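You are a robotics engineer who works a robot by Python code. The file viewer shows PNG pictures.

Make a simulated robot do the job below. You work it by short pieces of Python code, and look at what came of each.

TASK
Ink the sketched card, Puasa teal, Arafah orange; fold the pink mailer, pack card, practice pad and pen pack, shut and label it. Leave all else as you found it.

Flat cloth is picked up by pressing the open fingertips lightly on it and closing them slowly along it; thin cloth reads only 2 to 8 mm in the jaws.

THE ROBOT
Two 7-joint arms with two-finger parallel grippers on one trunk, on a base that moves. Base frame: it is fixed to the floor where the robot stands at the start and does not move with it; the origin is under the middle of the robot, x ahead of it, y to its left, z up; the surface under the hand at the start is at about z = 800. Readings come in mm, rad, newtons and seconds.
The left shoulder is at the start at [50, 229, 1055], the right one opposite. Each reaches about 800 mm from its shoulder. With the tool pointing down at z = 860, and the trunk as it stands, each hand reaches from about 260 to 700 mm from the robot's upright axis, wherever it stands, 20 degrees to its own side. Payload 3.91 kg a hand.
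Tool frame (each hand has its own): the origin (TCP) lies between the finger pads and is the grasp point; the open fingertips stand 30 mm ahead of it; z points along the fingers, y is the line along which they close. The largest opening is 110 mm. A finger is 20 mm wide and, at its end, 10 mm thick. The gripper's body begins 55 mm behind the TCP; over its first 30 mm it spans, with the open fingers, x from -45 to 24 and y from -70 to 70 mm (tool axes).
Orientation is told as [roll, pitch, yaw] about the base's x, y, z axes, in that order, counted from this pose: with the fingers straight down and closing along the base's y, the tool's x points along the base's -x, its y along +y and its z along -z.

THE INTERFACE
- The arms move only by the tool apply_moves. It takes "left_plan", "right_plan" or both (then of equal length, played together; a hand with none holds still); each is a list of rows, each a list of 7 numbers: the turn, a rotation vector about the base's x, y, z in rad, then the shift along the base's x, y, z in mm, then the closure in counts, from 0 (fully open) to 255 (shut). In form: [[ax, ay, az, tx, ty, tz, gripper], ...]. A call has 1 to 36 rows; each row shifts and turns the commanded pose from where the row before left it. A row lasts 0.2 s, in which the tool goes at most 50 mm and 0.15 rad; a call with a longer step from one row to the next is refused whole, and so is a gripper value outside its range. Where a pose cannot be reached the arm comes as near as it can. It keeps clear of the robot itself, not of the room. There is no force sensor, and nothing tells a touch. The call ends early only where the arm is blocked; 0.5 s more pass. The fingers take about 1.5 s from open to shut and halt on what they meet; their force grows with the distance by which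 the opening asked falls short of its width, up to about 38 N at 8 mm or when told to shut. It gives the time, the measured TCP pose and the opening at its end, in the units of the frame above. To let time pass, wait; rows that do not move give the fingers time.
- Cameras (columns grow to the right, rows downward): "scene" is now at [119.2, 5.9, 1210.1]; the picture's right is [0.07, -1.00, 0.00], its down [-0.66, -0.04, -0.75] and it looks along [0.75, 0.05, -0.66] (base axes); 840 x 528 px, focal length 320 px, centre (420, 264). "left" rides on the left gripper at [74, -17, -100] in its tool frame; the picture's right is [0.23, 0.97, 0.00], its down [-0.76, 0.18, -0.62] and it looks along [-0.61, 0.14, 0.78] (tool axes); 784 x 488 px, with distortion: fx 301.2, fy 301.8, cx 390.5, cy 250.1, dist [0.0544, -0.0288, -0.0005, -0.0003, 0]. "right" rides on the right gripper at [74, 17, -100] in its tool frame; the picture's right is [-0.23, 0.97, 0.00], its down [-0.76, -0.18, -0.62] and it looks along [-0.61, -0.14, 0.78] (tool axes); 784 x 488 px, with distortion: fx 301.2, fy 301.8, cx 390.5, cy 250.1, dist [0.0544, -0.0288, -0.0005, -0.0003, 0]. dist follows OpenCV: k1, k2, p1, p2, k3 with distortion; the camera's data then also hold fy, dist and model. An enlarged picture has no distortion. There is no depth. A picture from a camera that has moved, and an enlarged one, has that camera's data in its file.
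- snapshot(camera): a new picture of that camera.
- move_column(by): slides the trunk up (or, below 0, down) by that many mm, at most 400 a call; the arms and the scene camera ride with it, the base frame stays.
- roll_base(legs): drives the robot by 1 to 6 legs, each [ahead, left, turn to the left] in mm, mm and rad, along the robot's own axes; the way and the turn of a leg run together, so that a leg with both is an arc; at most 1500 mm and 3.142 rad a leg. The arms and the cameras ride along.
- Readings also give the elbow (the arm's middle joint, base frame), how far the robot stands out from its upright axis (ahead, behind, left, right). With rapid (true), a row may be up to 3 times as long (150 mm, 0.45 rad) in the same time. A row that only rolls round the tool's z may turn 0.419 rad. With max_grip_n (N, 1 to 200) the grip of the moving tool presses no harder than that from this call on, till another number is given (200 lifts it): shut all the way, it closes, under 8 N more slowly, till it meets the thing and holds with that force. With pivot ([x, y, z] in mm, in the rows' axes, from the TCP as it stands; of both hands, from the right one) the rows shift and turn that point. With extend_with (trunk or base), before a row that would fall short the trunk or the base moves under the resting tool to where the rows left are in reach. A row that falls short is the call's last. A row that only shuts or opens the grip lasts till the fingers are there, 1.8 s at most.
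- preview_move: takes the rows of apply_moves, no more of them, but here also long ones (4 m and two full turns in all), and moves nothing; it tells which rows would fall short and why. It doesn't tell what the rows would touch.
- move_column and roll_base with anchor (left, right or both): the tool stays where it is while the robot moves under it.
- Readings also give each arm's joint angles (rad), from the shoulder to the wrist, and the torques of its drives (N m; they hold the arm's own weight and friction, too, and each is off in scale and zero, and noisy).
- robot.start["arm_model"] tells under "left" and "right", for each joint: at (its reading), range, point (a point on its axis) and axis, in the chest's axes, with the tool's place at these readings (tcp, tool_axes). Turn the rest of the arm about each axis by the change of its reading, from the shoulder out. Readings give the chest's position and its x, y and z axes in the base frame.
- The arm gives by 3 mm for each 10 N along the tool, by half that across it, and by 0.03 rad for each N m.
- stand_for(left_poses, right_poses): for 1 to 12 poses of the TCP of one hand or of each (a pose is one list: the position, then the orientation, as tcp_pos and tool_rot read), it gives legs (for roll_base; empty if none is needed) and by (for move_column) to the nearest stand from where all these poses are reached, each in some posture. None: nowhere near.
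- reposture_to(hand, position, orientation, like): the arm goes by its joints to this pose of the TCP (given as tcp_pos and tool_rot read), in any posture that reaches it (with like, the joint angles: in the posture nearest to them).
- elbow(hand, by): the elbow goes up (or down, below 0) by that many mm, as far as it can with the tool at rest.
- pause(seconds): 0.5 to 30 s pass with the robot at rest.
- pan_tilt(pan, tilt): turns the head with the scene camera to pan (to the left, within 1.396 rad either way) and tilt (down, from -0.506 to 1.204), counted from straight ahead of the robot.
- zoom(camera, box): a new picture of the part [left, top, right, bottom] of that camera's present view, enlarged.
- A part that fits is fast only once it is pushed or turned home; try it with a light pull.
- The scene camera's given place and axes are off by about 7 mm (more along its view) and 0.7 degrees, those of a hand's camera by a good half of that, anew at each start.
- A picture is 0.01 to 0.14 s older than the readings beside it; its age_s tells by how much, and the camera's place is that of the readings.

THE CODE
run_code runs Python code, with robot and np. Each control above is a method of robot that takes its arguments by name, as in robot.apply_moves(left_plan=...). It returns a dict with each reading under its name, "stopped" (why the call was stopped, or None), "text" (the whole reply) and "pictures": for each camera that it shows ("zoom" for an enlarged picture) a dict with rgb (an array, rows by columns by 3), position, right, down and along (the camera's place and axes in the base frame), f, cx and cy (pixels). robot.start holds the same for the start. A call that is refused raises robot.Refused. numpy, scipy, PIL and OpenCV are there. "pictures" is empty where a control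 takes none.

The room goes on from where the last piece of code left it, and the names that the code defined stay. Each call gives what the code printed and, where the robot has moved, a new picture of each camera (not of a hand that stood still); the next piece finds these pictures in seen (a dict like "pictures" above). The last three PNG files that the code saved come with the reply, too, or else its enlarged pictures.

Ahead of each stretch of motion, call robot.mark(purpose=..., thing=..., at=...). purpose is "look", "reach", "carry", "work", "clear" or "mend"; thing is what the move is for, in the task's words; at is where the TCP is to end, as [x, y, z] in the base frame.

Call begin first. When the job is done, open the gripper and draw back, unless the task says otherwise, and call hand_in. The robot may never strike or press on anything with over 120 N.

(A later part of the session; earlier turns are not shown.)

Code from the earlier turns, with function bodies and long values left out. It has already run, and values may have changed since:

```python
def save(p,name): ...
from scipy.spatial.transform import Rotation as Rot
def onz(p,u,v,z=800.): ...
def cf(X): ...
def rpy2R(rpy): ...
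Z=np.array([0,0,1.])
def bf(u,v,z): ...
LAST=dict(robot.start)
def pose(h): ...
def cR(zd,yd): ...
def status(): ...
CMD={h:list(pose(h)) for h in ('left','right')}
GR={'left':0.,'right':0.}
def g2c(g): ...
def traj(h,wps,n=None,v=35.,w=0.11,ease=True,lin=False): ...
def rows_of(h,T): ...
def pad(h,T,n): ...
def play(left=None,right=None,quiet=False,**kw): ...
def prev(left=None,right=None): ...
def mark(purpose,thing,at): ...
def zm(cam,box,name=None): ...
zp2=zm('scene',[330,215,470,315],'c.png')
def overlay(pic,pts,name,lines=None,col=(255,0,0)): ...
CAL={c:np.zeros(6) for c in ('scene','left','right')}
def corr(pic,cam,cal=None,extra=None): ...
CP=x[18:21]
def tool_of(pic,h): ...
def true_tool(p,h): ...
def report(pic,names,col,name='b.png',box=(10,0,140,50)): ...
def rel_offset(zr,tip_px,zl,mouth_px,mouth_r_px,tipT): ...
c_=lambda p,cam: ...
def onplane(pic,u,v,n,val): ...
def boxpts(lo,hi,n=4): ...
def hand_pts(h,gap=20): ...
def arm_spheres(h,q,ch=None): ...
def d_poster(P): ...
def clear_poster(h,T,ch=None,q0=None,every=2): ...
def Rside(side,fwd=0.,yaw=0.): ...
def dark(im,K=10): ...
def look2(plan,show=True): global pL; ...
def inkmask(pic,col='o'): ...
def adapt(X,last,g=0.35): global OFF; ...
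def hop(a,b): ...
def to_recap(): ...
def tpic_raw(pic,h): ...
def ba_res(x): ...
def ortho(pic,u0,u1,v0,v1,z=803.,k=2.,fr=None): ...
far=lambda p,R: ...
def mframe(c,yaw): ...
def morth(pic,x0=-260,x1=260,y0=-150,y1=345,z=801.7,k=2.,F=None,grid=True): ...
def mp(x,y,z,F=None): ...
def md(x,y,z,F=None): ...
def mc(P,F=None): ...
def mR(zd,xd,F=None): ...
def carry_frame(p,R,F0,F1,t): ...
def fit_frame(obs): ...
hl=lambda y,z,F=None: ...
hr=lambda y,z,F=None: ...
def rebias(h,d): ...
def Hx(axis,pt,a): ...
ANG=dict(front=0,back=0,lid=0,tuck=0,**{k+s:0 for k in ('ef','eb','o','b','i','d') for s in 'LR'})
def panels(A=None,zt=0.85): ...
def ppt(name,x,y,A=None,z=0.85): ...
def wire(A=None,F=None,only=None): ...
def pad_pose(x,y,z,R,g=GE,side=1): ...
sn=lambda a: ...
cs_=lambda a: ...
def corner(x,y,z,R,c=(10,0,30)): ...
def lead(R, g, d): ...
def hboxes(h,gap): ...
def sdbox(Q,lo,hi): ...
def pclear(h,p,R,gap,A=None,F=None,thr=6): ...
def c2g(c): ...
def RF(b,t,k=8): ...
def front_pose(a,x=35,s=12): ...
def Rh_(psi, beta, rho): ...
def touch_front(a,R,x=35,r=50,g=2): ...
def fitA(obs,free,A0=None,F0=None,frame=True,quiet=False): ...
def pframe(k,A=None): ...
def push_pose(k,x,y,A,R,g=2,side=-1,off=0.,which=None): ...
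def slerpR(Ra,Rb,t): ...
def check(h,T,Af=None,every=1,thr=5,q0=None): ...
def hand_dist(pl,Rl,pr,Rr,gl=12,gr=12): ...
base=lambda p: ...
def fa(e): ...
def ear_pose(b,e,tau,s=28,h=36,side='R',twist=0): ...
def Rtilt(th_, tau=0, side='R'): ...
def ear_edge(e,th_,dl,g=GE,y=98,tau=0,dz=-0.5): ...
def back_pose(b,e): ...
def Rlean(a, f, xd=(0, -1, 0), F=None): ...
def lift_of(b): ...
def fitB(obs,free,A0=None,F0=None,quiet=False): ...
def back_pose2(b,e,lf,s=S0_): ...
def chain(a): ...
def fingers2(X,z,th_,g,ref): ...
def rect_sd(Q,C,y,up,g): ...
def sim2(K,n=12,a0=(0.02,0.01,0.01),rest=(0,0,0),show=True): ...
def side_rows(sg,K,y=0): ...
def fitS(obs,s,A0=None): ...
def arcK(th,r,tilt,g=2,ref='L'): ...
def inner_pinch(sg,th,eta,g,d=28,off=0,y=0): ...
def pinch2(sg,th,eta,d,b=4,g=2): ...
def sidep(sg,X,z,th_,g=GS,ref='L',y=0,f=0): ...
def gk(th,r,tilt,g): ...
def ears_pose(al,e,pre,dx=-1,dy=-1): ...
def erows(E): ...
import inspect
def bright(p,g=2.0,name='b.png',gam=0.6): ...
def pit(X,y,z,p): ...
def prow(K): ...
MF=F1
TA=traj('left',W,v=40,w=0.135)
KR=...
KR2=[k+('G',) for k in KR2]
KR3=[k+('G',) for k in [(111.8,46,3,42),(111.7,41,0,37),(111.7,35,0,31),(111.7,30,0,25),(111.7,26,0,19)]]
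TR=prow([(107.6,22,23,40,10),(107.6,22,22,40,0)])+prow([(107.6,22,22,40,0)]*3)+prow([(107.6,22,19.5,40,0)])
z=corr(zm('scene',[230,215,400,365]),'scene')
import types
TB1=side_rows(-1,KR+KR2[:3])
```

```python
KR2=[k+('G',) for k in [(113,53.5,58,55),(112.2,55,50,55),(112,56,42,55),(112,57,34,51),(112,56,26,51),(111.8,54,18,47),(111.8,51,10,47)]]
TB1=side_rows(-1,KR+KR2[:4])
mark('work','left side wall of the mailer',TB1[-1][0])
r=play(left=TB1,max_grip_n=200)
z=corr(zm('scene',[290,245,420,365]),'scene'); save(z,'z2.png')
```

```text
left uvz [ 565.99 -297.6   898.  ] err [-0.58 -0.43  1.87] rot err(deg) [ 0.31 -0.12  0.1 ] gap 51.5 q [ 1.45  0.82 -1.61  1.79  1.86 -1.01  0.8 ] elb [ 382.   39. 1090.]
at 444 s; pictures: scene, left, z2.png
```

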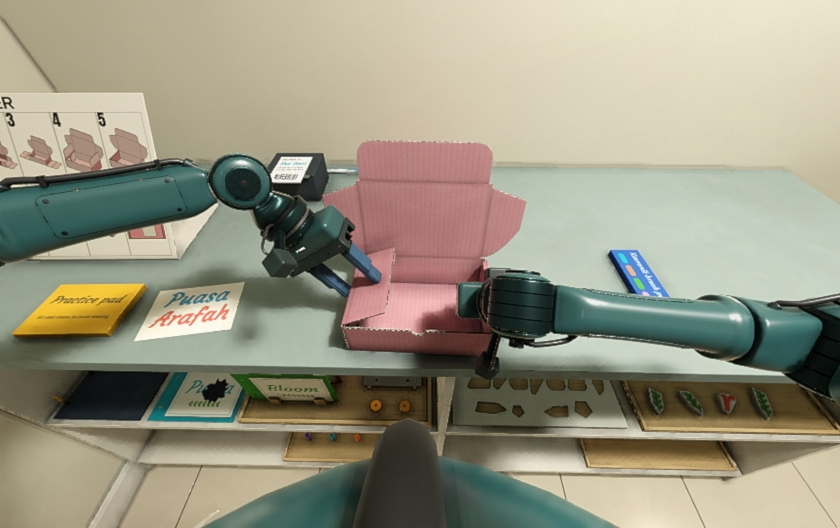

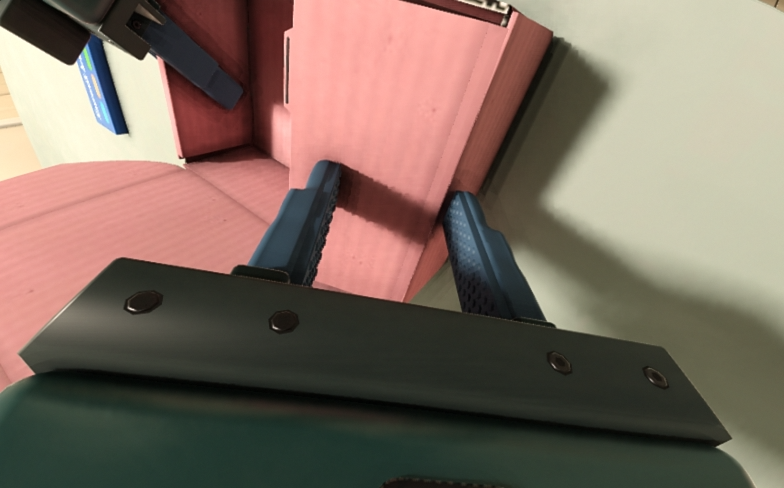

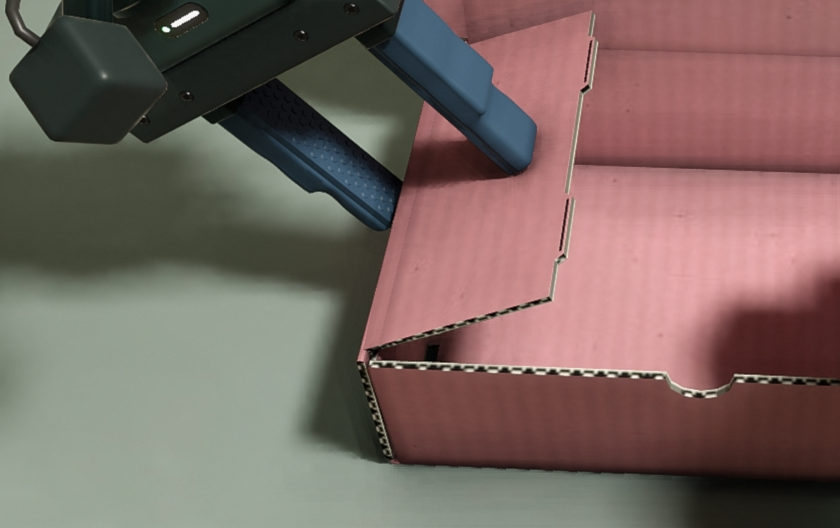

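```python
TB2=side_rows(-1,KR2[4:]+KR3[:1])
mark('work','left side wall of the mailer',TB2[-1][0])
r=play(left=TB2,max_grip_n=200)
z=corr(zm('scene',[320,290,400,360]),'scene'); save(z,'z2.png')
```

```text
left uvz [ 567.31 -312.96  879.1 ] err [ 1.13 -0.55  2.04] rot err(deg) [ 0.19 -0.29  0.04] gap 42.8 q [ 1.65  0.5  -1.82  1.73  1.62 -1.31  1.16] elb [ 443.  -40. 1134.]
at 446 s; pictures: scene, left, z2.png
```

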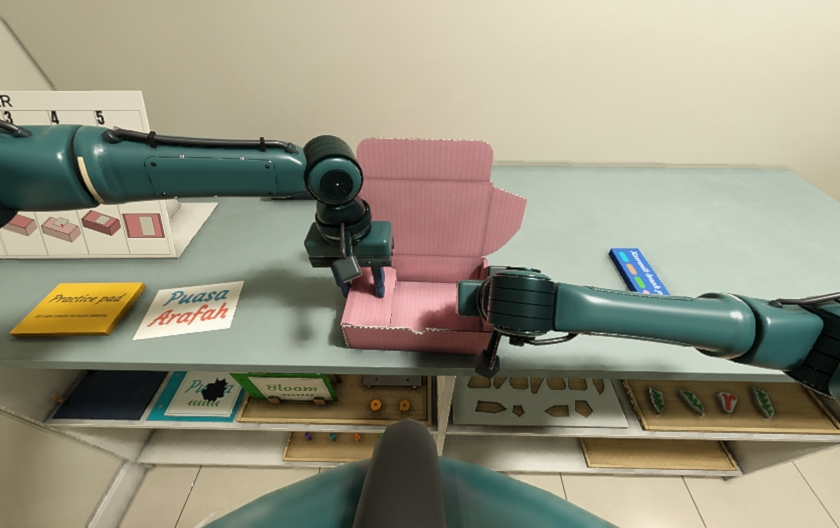

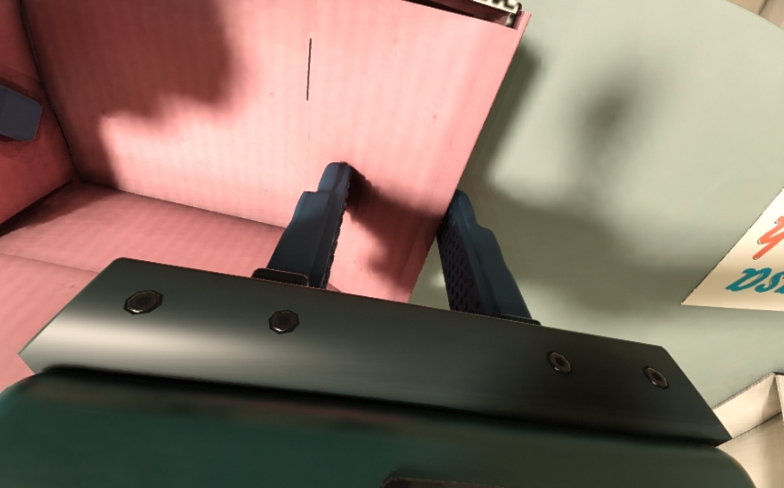

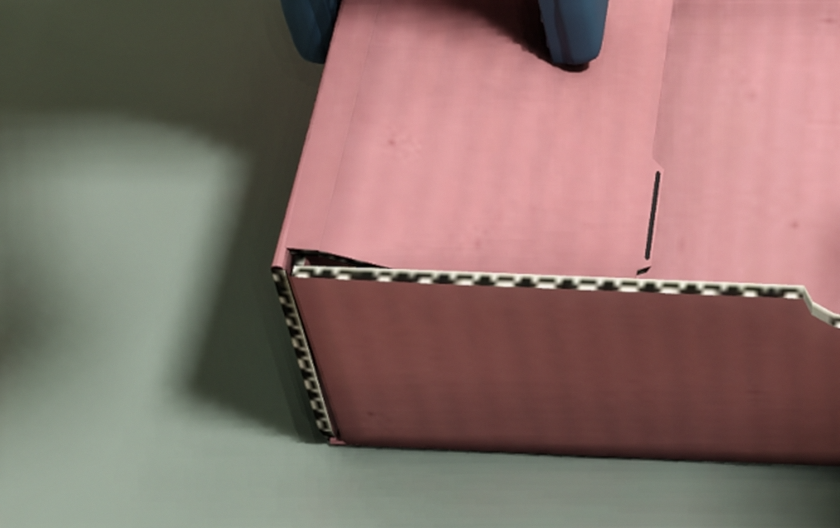

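```python
K=[(-93.2,0,41,0,37),(-96.2,1,35,2,31),(-99.2,4,30,7,25),(-101.2,8,27,14,21),(-103.2,13,26,21,17),(-103.4,18,26,28,17),(-103.6,22,26.5,35,17),(-105.5,24,27,40,13)]
TB3=prow(K); mark('work','left side wall of the mailer',TB3[-1][0])
r=play(left=TB3,max_grip_n=200)
r=play(left=prow([(-107.3,24,26,40,0),(-107.8,24,24,40,0),(-107.8,24,22,40,0)]),max_grip_n=9)
z3=zm('left',[390,220,570,340]); bright(z3,2.0,'z3.png',0.6)
z=corr(zm('scene',[320,290,400,360]),'scene'); save(z,'z2.png')
```

```text
left uvz [ 565.03 -301.51  857.5 ] err [-6.2  -2.08  7.52] rot err(deg) [-0.61  0.2  -0.93] gap 17.0 q [ 1.61  0.57 -2.01  2.14  0.63 -1.26  1.79] elb [ 429.  -18. 1116.]
left uvz [ 568.42 -300.9   851.4 ] err [-2.87 -3.77  6.42] rot err(deg) [-1.06 -0.2  -0.79] gap 16.9 q [ 1.59  0.58 -2.02  2.13  0.6  -1.24  1.8 ] elb [ 427.  -15. 1109.]
at 449 s; pictures: scene, left, z3.png, z2.png
```

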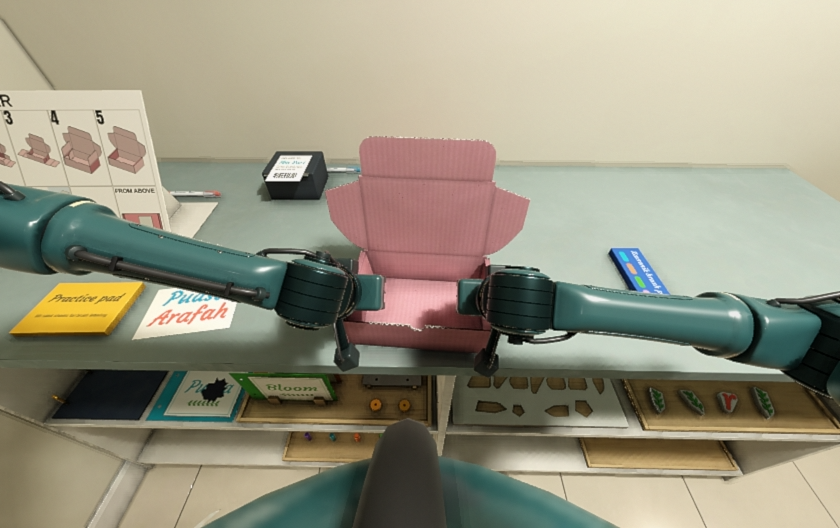

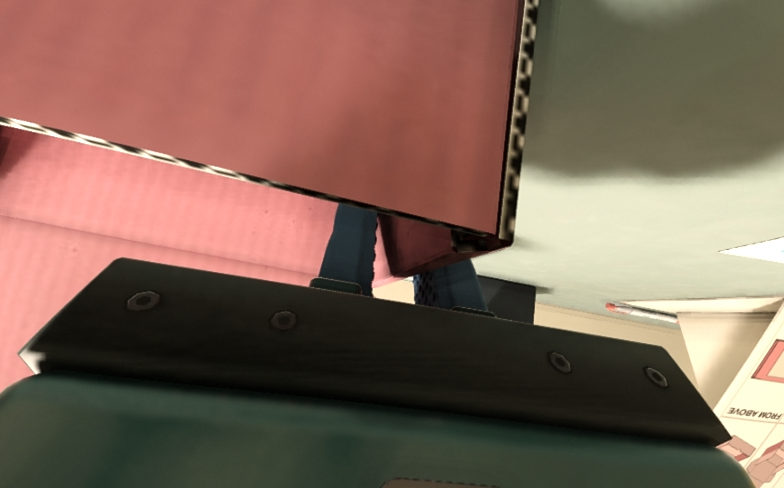

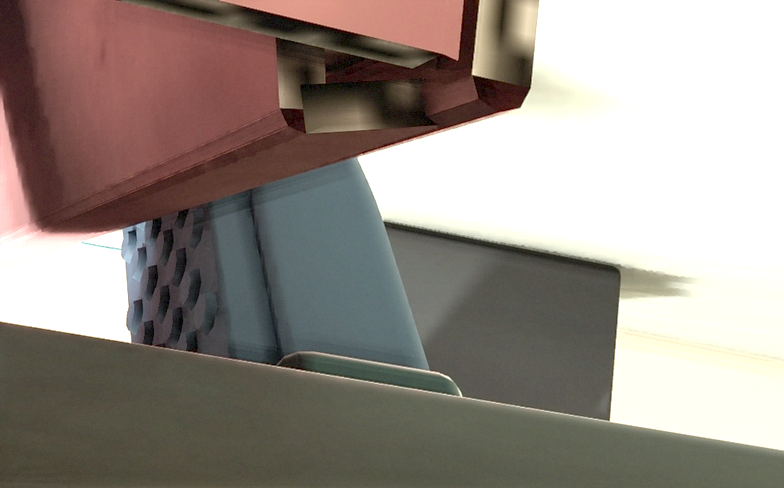

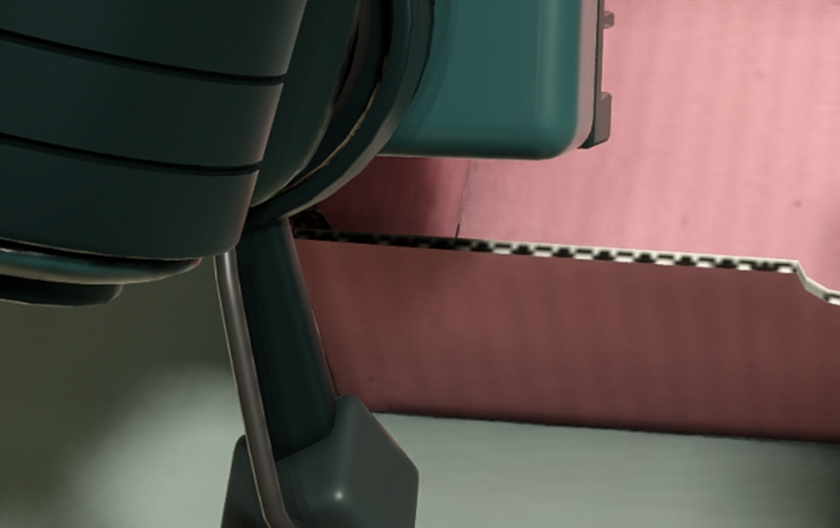

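```python
mark('work','left side wall of the mailer',pit(-107.3,21.5,31,40)[0])
r=play(left=prow([(-105.5,22,27,40,0),(-105.5,21.5,30.5,40,0),(-106.5,21.5,31,40,0),(-107.3,21.5,31,40,0),(-107.3,21.5,31,40,0)]),max_grip_n=22)
z3=zm('left',[390,190,570,310]); bright(z3,2.0,'z3.png',0.6)
z=corr(zm('scene',[320,290,400,360]),'scene'); save(z,'z2.png'); status()
```

```text
left uvz [ 567.78 -297.81  853.2 ] err [-1.   -0.24 -0.78] rot err(deg) [-0.05 -0.22 -1.02] gap 9.0 q [ 1.61  0.57 -2.04  2.13  0.6  -1.25  1.8 ] elb [ 430.  -16. 1114.]
t 449.9 stop None stand [ 117.64 -401.8 ] 1.4 chest z 1116.3
left uvz [ 567.78 -297.81  853.2 ] z [ 0.65 -0.03 -0.76] y [ 0.04  1.   -0.  ] gap 9.0 q [ 1.61  0.57 -2.04  2.13  0.6  -1.25  1.8 ] elb [ 429.55  -16.22 1114.4 ]
right uvz [ 565.26 -512.59  846.7 ] z [ 0.65 -0.03 -0.76] y [ 0.04  1.   -0.  ] gap 8.9 q [ 1.03  0.66 -1.45  2.15 -2.74  1.57 -1.64] elb [ 396.38 -804.55  987.2 ]
at 450 s; pictures: scene, left, z3.png, z2.png
```

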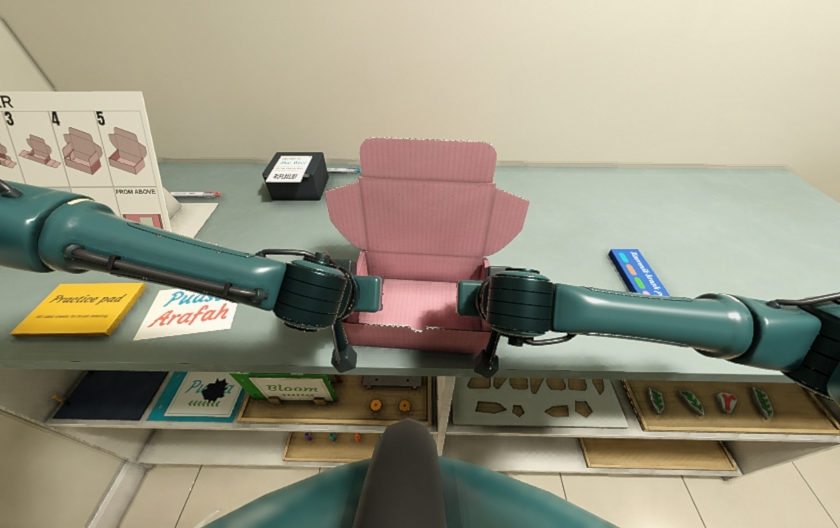

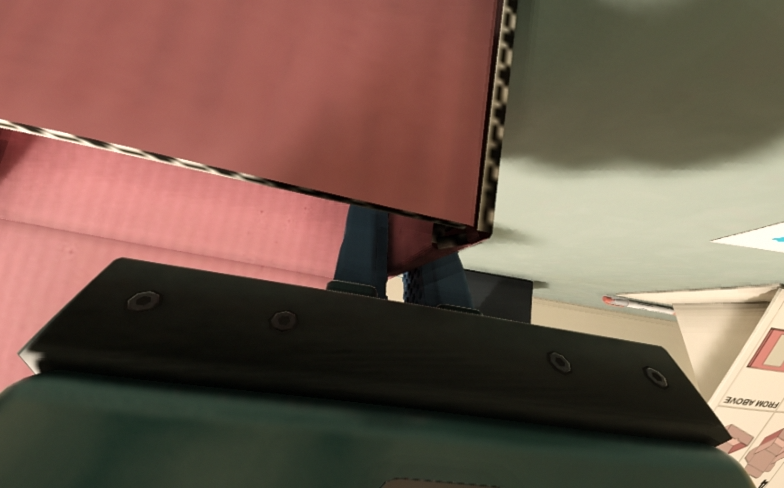

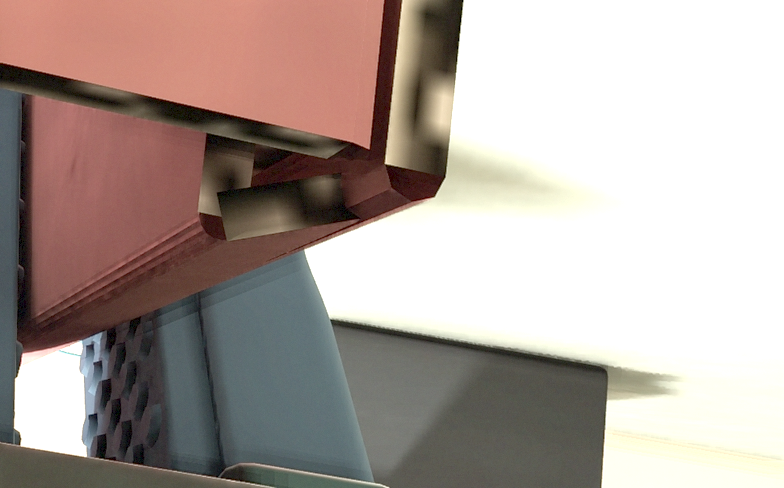

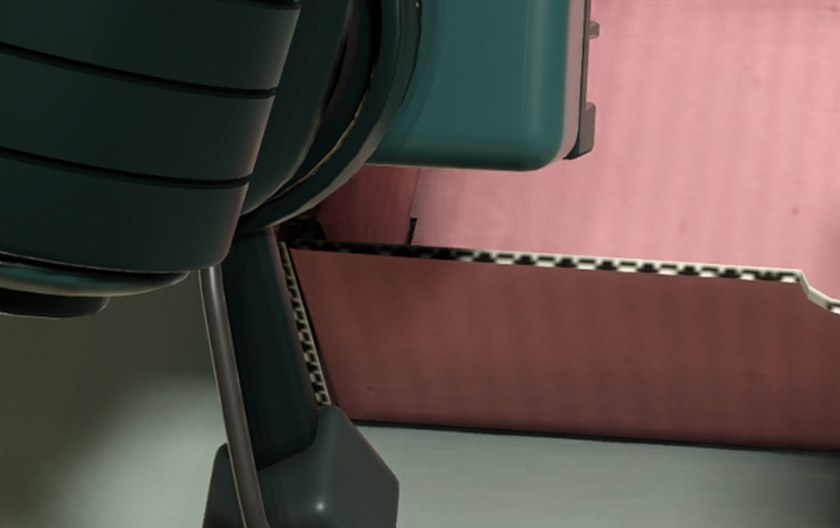

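```python
mark('work','left side wall of the mailer',pit(-107.3,22,-3,40)[0])
r=play(left=prow([(-107.3,22,z_,40,0) for z_ in (28,22,16,10,5,1,-2,-2)]),max_grip_n=8)
print(LAST['left_joint torques'])
z3=zm('left',[390,250,570,370]); bright(z3,2.0,'z3.png',0.6)
z=corr(zm('scene',[320,290,400,360]),'scene'); save(z,'z2.png')
```

```text
left uvz [ 568.98 -297.04  837.4 ] err [-0.3   0.54 16.42] rot err(deg) [-0.05  1.33 -0.54] gap 10.0 q [ 1.56  0.57 -2.03  2.09  0.6  -1.23  1.79] elb [ 426.  -18. 1105.]
[-1.97, -2.16, -3.7, -0.04, 1.92, 1.57, 0.34]
at 452 s; pictures: scene, left, z3.png, z2.png
```

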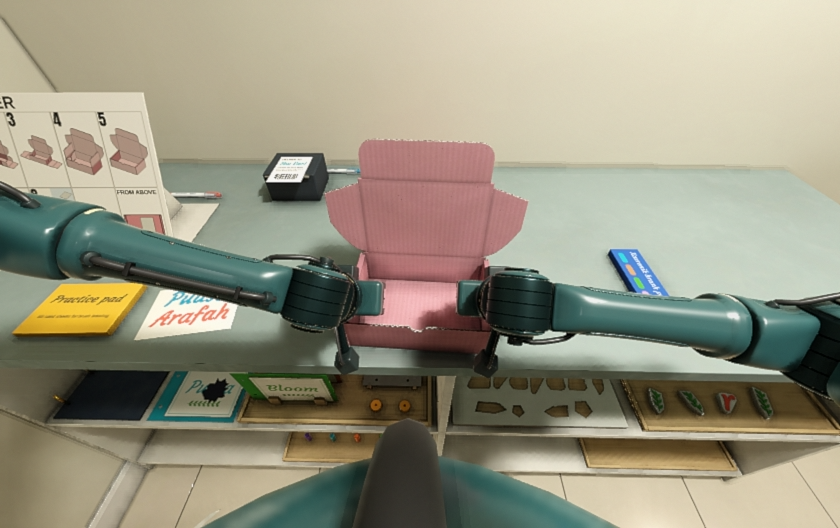

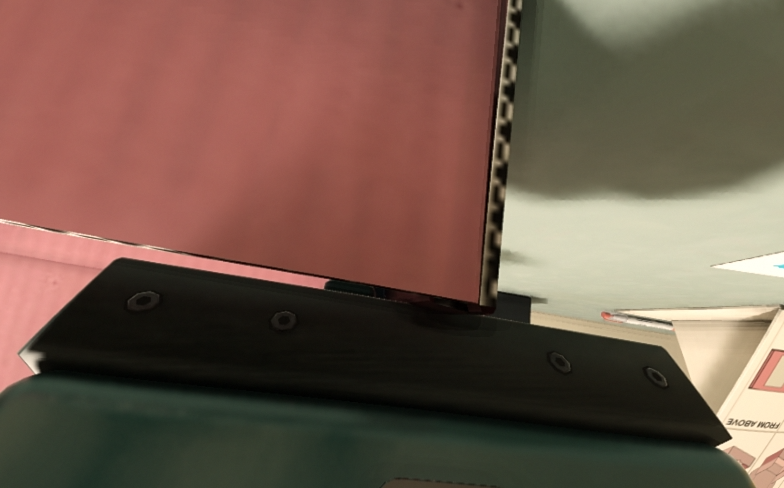

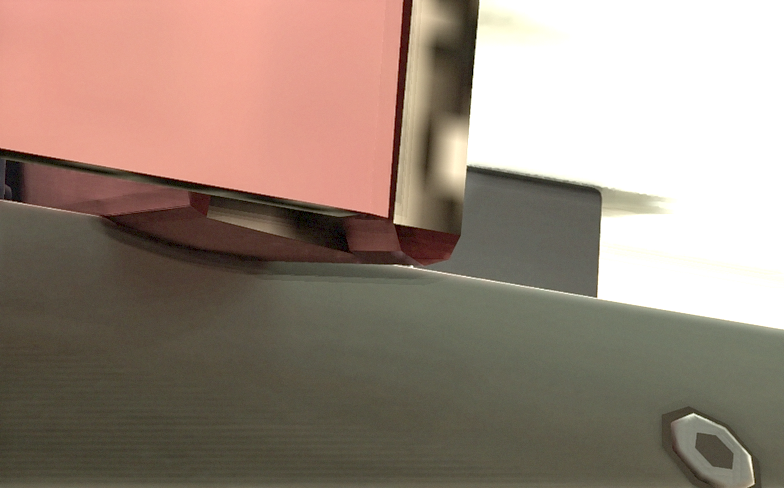

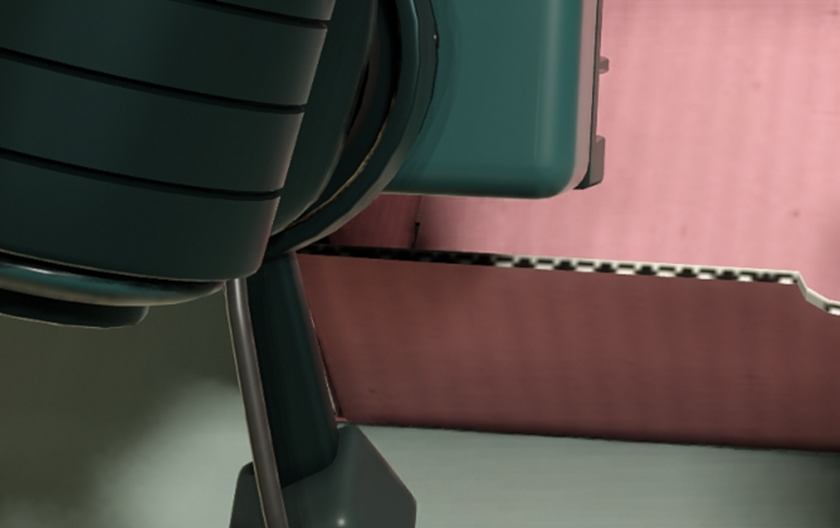

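```python
mark('clear','left side wall of the mailer',pit(-106.5,22,27,40)[0])
r=play(left=prow([(-107.3,22,6,40,0),(-107.3,22,14,40,0),(-107,22,20,40,18),(-106.5,22,27,40,22),(-106.5,22,27,40,22)]),max_grip_n=8)
z3=zm('left',[390,200,570,320]); bright(z3,2.0,'z3.png',0.6)
z=corr(zm('scene',[320,290,400,360]),'scene'); save(z,'z2.png')
zz=corr(zm('scene',[0,255,260,375]),'scene'); save(zz,'z1.png')
```

```text
left uvz [ 569.13 -298.37  851.3 ] err [-0.13  0.01  1.32] rot err(deg) [0.01 0.29 0.1 ] gap 22.3 q [ 1.61  0.56 -2.04  2.13  0.62 -1.26  1.82] elb [ 429.  -19. 1116.]
at 453 s; pictures: scene, left, z3.png, z2.png, z1.png
```

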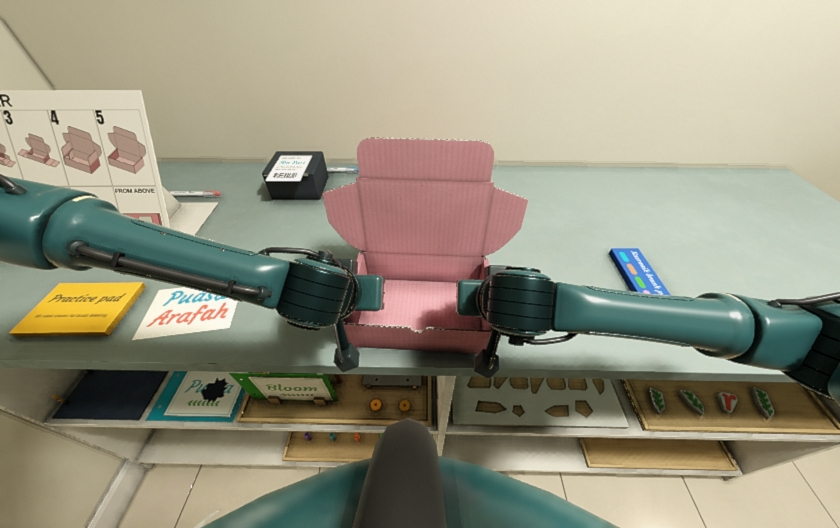

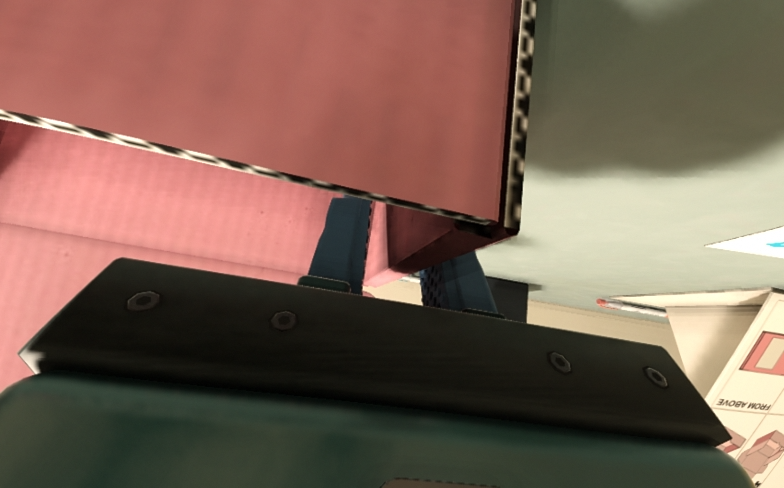

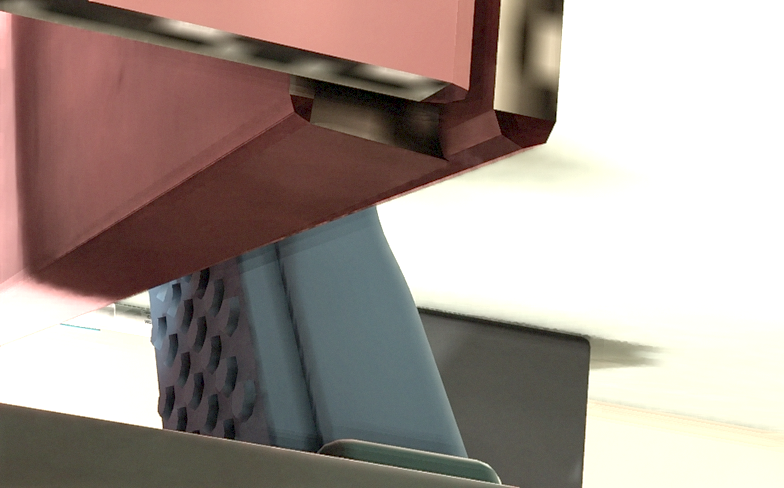

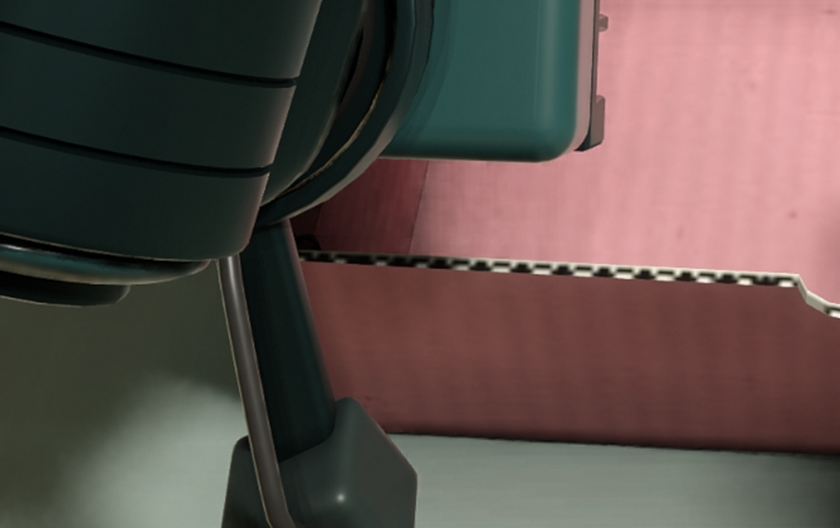

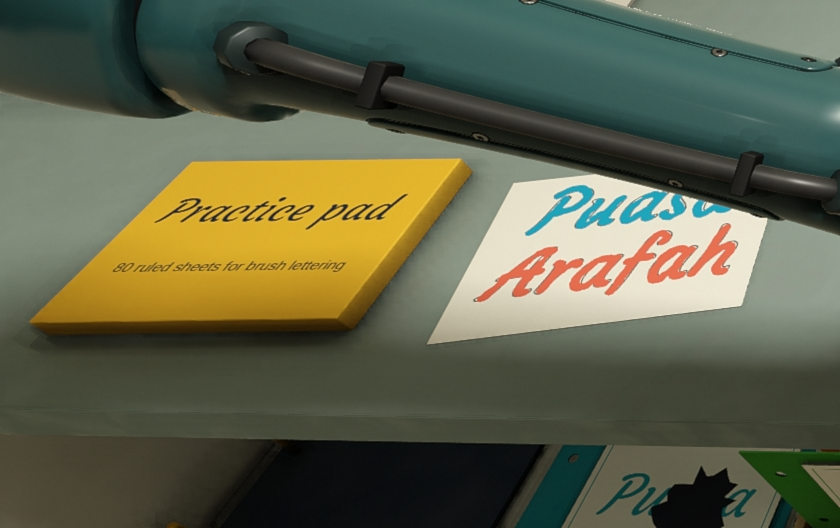

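```python
ANG.update(oL=90,bL=90,iL=90,efL=90,ebL=90,efR=90,ebR=90)
top=[(192,162),(461,158),(337,318),(30,322)]; bot=[(472,172),(353,329),(44,333)]
for h in (808,810,812,814):
    P=np.array([cf(onz(zz,*c,h)) for c in top]); print(h,P[:,:2].round(1).tolist(),[round(np.linalg.norm(P[i]-P[(i+1)%4]),1) for i in range(4)])
print([cf(onz(zz,*c,800)).round(1)[:2].tolist() for c in bot])
print([cf(onz(zz,*c,800.4)).round(1)[:2].tolist() for c in [(513,184),(743,305),(427,344)]], [cf(c).round(1) for c in CP])
print([cf(onz(zz,*c,800)).round(1)[:2].tolist() for c in [(100,415),(700,428)]])
save(zp2,'z1.png')
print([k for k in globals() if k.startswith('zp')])
```

```text
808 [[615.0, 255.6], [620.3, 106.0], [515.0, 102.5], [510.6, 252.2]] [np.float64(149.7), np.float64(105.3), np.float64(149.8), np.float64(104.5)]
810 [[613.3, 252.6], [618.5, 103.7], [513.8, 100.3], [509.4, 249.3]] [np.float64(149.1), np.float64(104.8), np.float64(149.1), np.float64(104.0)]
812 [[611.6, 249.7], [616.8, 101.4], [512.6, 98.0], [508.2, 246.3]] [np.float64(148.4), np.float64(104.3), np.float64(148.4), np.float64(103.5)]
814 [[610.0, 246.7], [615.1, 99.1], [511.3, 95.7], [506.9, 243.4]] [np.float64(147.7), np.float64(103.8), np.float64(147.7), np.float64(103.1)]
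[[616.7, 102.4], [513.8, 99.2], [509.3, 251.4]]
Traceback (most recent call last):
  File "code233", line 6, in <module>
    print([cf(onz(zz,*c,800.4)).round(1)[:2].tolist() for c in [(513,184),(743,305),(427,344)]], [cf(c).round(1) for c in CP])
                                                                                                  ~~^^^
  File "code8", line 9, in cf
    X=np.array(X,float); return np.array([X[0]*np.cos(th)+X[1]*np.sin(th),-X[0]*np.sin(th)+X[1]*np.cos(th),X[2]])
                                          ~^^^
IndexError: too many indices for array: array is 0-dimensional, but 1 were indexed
at 453 s; pictures: none, as the robot has not moved
```

```python
print([cf(onz(zz,*c,800.4)).round(1)[:2].tolist() for c in [(513,184),(743,305),(427,344)]], CP)
print([cf(onz(zz,*c,800)).round(1)[:2].tolist() for c in [(100,415),(700,428)]])
save(zp2,'z1.png')
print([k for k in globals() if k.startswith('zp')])
for k in [k for k in globals() if k.startswith('zp')][:3]:
    try: save(globals()[k],k+'.png')
    except Exception as e: print(k,e)
```

```text
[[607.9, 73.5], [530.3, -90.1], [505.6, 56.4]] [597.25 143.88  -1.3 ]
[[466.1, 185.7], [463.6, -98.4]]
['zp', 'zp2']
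at 453 s; pictures: z1.png, zp.png, zp2.png
```

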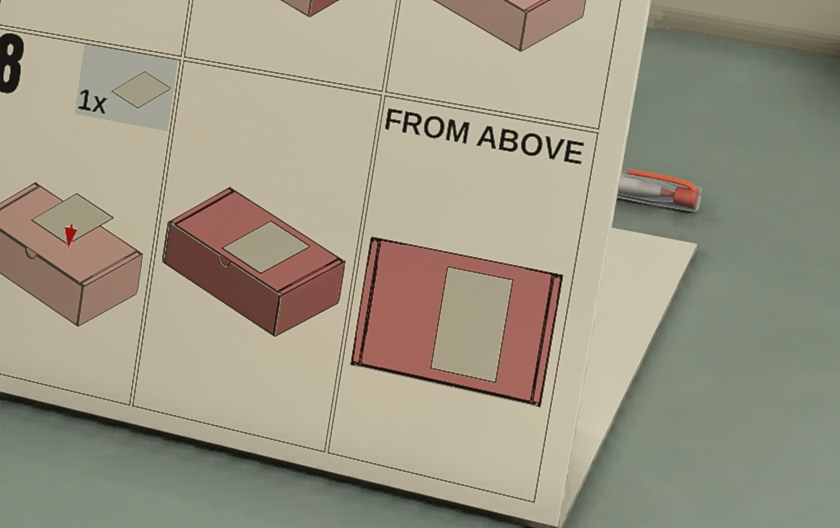

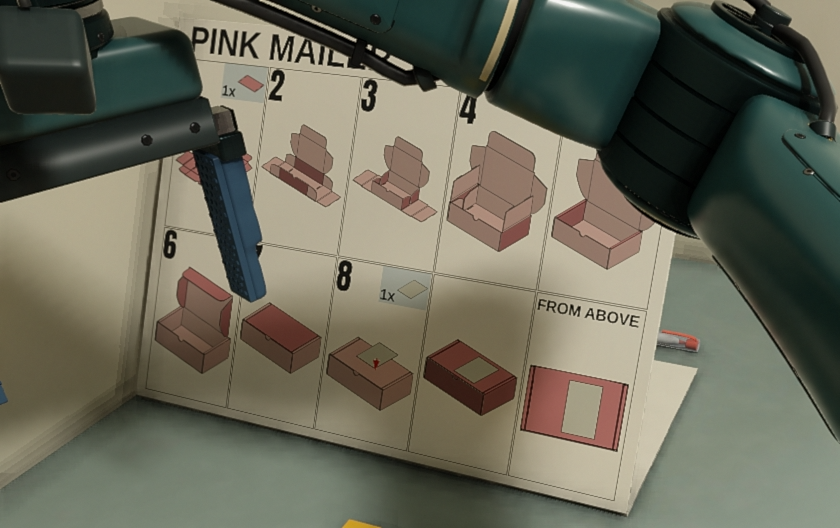

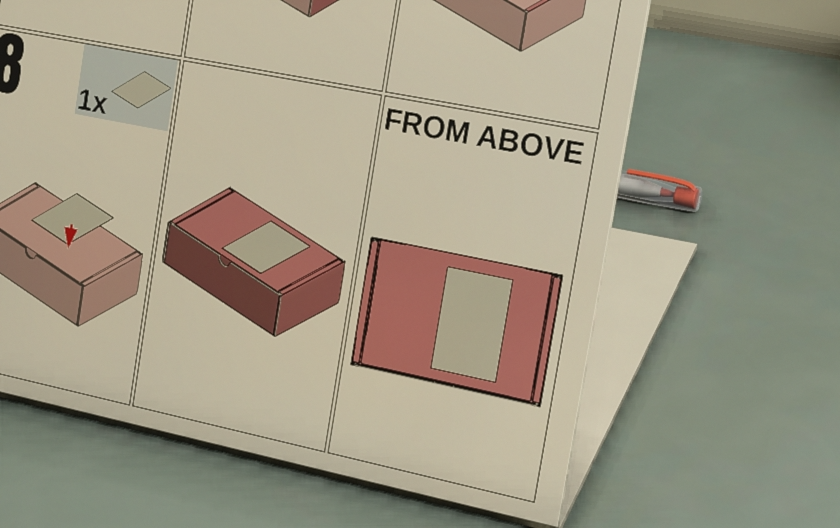

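```python
zq=corr(zm('scene',[590,235,700,305]),'scene'); save(zq,'z1.png')
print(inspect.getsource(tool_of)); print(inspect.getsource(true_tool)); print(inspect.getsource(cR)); print(CAL)
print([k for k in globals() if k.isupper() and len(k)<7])
```

```text
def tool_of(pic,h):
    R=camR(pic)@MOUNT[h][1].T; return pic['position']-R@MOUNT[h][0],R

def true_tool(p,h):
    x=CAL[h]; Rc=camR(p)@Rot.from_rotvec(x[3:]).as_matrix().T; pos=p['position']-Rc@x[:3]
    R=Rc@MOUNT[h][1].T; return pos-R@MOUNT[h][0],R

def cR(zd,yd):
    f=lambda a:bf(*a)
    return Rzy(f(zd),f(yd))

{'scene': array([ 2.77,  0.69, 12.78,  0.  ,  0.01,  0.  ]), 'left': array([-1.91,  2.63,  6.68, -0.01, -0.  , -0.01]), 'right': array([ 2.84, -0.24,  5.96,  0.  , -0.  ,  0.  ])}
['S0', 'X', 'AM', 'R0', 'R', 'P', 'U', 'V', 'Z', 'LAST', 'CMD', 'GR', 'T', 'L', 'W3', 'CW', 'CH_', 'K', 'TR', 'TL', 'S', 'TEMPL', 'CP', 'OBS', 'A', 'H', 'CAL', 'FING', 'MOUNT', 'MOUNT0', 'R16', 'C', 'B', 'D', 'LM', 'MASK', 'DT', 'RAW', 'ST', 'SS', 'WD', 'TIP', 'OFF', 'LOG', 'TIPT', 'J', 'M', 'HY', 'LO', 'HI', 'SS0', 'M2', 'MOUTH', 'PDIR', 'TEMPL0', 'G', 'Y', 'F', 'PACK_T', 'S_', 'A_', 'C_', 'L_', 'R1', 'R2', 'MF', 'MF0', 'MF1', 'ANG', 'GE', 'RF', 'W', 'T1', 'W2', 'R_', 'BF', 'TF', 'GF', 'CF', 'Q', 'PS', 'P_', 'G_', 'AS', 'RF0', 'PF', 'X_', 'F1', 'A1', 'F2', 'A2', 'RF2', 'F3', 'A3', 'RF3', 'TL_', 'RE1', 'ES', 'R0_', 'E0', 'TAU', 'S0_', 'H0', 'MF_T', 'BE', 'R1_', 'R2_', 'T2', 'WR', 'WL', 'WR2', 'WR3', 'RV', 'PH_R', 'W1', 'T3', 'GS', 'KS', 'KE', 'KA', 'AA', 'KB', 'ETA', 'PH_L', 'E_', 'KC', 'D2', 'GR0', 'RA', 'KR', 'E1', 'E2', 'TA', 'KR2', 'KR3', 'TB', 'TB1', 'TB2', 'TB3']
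at 453 s; pictures: z1.png
```

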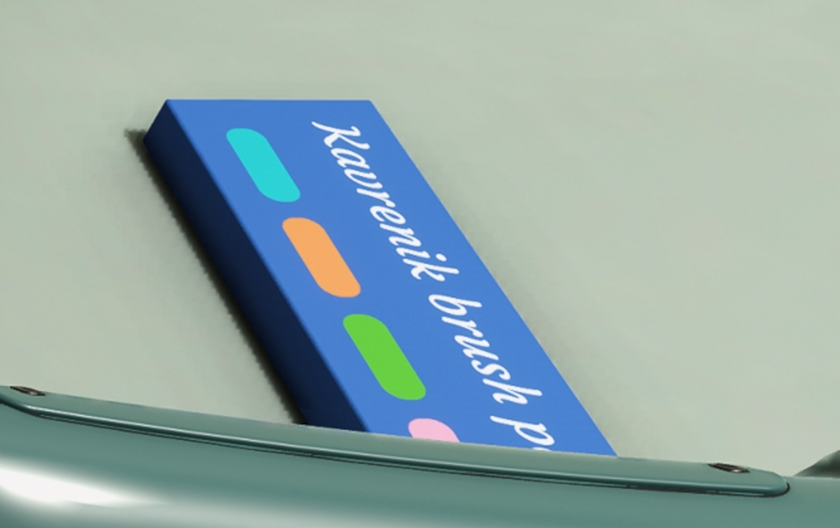

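```python
for h in (815,818): print([cf(onz(zq,*c,h)).round(1)[:2].tolist() for c in [(168,100),(371,100),(616,455),(372,432)]])
print([cf(onz(zq,*c,800)).round(1)[:2].tolist() for c in [(142,140),(303,423)]])
def Rdown(yaw):   # fingers down, camera (tool x) toward heading yaw (deg, counter frame; 0=+u, 90=+v)
    x=bf(cs_(yaw),sn(yaw),0); zt=np.array([0,0,-1.]); return np.stack([x,np.cross(zt,x),zt],1)
CARD=(569.3,-8.0,9.3)
Rc_=Rdown(90+CARD[2]); pl_,Rl_=CMD['left']; pr_,Rr_=CMD['right']
WL=[(*pit(-106.5,2,80,33),24),(mp(-150,-25,150),slerpR(pit(0,0,0,20)[1],Rc_,0.2),50),(bf(560,-100,925),slerpR(pit(0,0,0,10)[1],Rc_,0.75),100),(bf(CARD[0],CARD[1],872),Rc_,110)]
TL=traj('left',WL,v=42,w=0.13); print(len(TL)); q=check('left',TL,thr=8)
PK=(648,-815,0.)
WR=[(None,None,22),(*pit(107.6,2,80,33),24),(mp(170,-10,150),slerpR(pit(0,0,0,20)[1],Rdown(180),0.4),50),(bf(PK[0]-5,PK[1],905),Rdown(180),80)]
TR=traj('right',WR,v=42,w=0.13); print(len(TR)); q=check('right',TR,thr=8)
print(prev(left=TL,right=pad('right',TR,len(TL)))['text'][:300])
```

```text
[[718.1, -787.0], [718.9, -841.3], [598.0, -842.0], [604.0, -788.4]]
[[714.8, -784.4], [715.6, -838.3], [595.5, -839.0], [601.5, -785.8]]
[[718.3, -786.5], [619.1, -786.0]]
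15
0 [-106.   -4.   72.] [ 1.67  0.57 -2.01  2.15  0.73 -1.27  1.78] e 0.0 elb z 1132 {'f+:oL': 5.3, 'f+b:oL': 5.3, 'f+:bL': 5.3, 'f+b:bL': 5.3} hands 94
1 [-107.  -15.  106.] [ 1.75  0.6  -1.94  2.18  0.94 -1.28  1.68] e 0.0 elb z 1155 {} hands 94
2 [-114.  -20.  126.] [ 1.81  0.65 -1.9   2.18  1.12 -1.26  1.49] e 0.0 elb z 1169 {} hands 106
3 [-129.  -24.  142.] [ 1.85  0.71 -1.87  2.16  1.29 -1.26  1.27] e 0.0 elb z 1177 {} hands 127
4 [-147.  -25.  150.] [ 1.87  0.76 -1.85  2.11  1.43 -1.28  1.06] e 0.0 elb z 1179 {} hands 146
5 [-164.  -24.  150.] [ 1.87  0.81 -1.85  2.09  1.49 -1.28  0.86] e 0.0 elb z 1176 {} hands 161
6 [-184.  -22.  148.] [ 1.86  0.87 -1.85  2.06  1.54 -1.29  0.65] e 0.0 elb z 1172 {} hands 179
7 [-207.  -20.  145.] [ 1.86  0.92 -1.86  2.03  1.58 -1.3   0.44] e 0.0 elb z 1167 {} hands 200
8 [-232.  -18.  141.] [ 1.85  0.96 -1.87  1.99  1.61 -1.32  0.23] e 0.0 elb z 1163 {} hands 225
9 [-259.  -16.  136.] [ 1.85  1.01 -1.88  1.94  1.63 -1.35  0.02] e 0.0 elb z 1158 {} hands 252
10 [-286.  -13.  129.] [ 1.84  1.04 -1.89  1.88  1.65 -1.38 -0.19] e 0.0 elb z 1154 {} hands 279
11 [-314.  -11.  122.] [ 1.82  1.07 -1.9   1.82  1.66 -1.4  -0.4 ] e 0.0 elb z 1150 {} hands 309
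12 [-346.   -8.  106.] [ 1.8   1.11 -1.92  1.76  1.64 -1.38 -0.62] e 0.0 elb z 1143 {} hands 344
13 [-379.   -6.   84.] [ 1.76  1.13 -1.94  1.68  1.63 -1.35 -0.84] e 0.0 elb z 1135 {} hands 377
14 [-397.   -5.   72.] [ 1.73  1.14 -1.95  1.64  1.62 -1.33 -0.96] e 0.0 elb z 1131 {} hands 394
12
0 [108.   1.  47.] [ 1.04  0.67 -1.44  2.16 -2.7   1.57 -1.66] e 0.0 elb z 988 {'f-:oR': 6.7, 'f-b:oR': 6.7, 'body:oR': 6.6, 'f+b:bR': 7.6, 'f-b:bR': 6.7, 'body:bR': 6.4, 'f+:iR': 7.6, 'f+b:iR': 7.6, 'body:iR': 6.4} hands 94
1 [107. -13.  96.] [ 1.13  0.67 -1.34  2.23 -2.48  1.69 -1.68] e 0.0 elb z 1009 {'f-:oR': 7.0, 'f-:bR': 7.0} hands 94
2 [115. -14. 122.] [ 1.18  0.67 -1.25  2.2  -2.27  1.75 -1.74] e 0.0 elb z 1024 {} hands 102
3 [138. -13. 141.] [ 1.22  0.73 -1.16  2.15 -2.06  1.78 -1.83] e 0.0 elb z 1038 {} hands 128
4 [166. -10. 150.] [ 1.23  0.79 -1.1   2.08 -1.9   1.8  -1.94] e 0.0 elb z 1046 {} hands 159
5 [194.  -6. 150.] [ 1.22  0.86 -1.08  2.05 -1.84  1.8  -2.03] e 0.0 elb z 1050 {} hands 186
6 [225.   4. 149.] [ 1.22  0.92 -1.06  2.   -1.81  1.78 -2.13] e 0.0 elb z 1054 {} hands 217
7 [260.  17. 146.] [ 1.21  0.98 -1.05  1.92 -1.78  1.77 -2.26] e 0.0 elb z 1058 {} hands 252
8 [298.  34. 140.] [ 1.2   1.02 -1.05  1.8  -1.77  1.75 -2.41] e 0.0 elb z 1060 {} hands 292
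9 [339.  54. 130.] [ 1.2   1.04 -1.05  1.65 -1.77  1.74 -2.57] e 0.0 elb z 1061 {} hands 335
10 [384.  77. 115.] [ 1.21  1.02 -1.07  1.44 -1.79  1.72 -2.76] e 0.0 elb z 1061 {} hands 381
11 [408.  90. 105.] [ 1.22  1.   -1.08  1.32 -1.8   1.7  -2.86] e 0.0 elb z 1060 {} hands 405
every row is in reach
every row is in reach
at 453 s; pictures: scene
```

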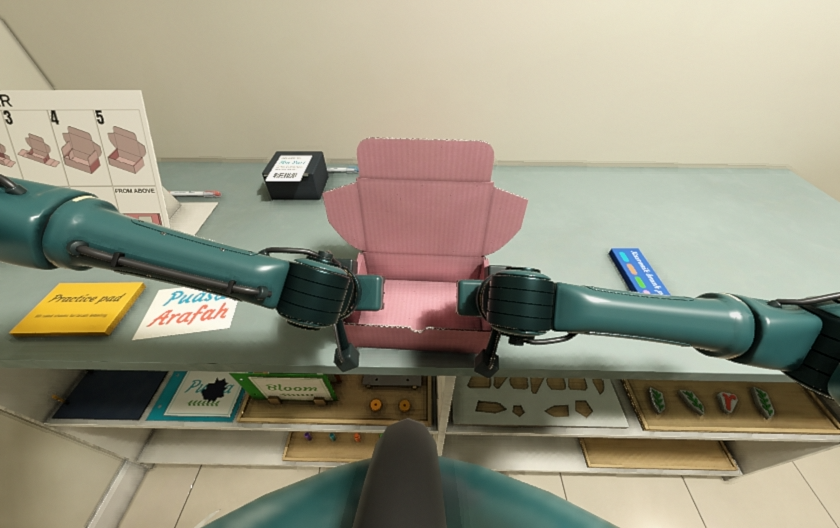

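```python
PK=(641,-814.5,0.5)
WR=[(*pit(107.6,2,80,33),24),(mp(170,-10,150),slerpR(pit(0,0,0,20)[1],Rdown(180),0.4),50),(bf(PK[0]-5,PK[1],900),Rdown(180+PK[2]),80)]
g0=GR['right']; GR['right']=g2c(23)
TR=[(pr_+Z*2,Rr_,g2c(23))]*3+traj('right',WR,n=12); GR['right']=g0
print(prev(right=TR+[(bf(PK[0],PK[1],832),Rdown(180+PK[2]),g2c(80))])['text'][:200])
mark('reach','card',TL[-1][0])
r=play(left=TL,right=TR,max_grip_n=200)
```

```text
every row is in reach
every row is in reach
Traceback (most recent call last):
  File "code237", line 7, in <module>
    r=play(left=TL,right=TR,max_grip_n=200)
  File "code16", line 39, in play
    r=upd(robot.apply_moves(**args,**kw))
          ~~~~~~~~~~~~~~~~~^^^^^^^^^^^^^
Refused: row 14 steps farther than a row can; nothing moved
at 453 s; pictures: scene
```

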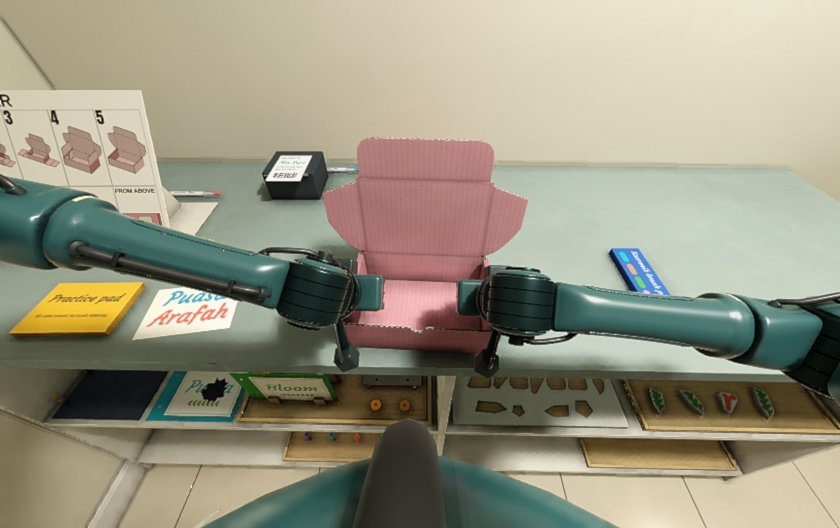

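```python
def steps(h,T):
    a=np.array(rows_of(h,T)); return round(float(np.linalg.norm(a[:,3:6],axis=1).max()),1), round(float(np.linalg.norm(a[:,:3],axis=1).max()),3)
g0=GR['right']; GR['right']=g2c(23)
TR=[(pr_+Z*2,Rr_,g2c(23))]*3+traj('right',WR,n=14); GR['right']=g0
TL=traj('left',WL,n=17); print(steps('left',TL),steps('right',TR))
mark('reach','card',TL[-1][0])
r=play(left=TL,right=TR,max_grip_n=200)
```

```text
(35.9, 0.107) (44.3, 0.107)
left uvz [568.18  -8.67 872.7 ] err [-1.12 -0.67  0.7 ] rot err(deg) [-0.24  0.08 -0.1 ] gap 109.1 q [ 1.73  1.15 -1.95  1.64  1.62 -1.33 -0.95] elb [ 300.  101. 1133.]
right uvz [ 636.6 -815.   898.2] err [ 0.6 -0.5 -1.8] rot err(deg) [-0.52 -0.06 -0.05] gap 79.8 q [ 1.22  1.02 -1.12  1.36 -1.79  1.67 -2.84] elb [ 346. -885. 1064.]
at 457 s; pictures: scene, right, left
```

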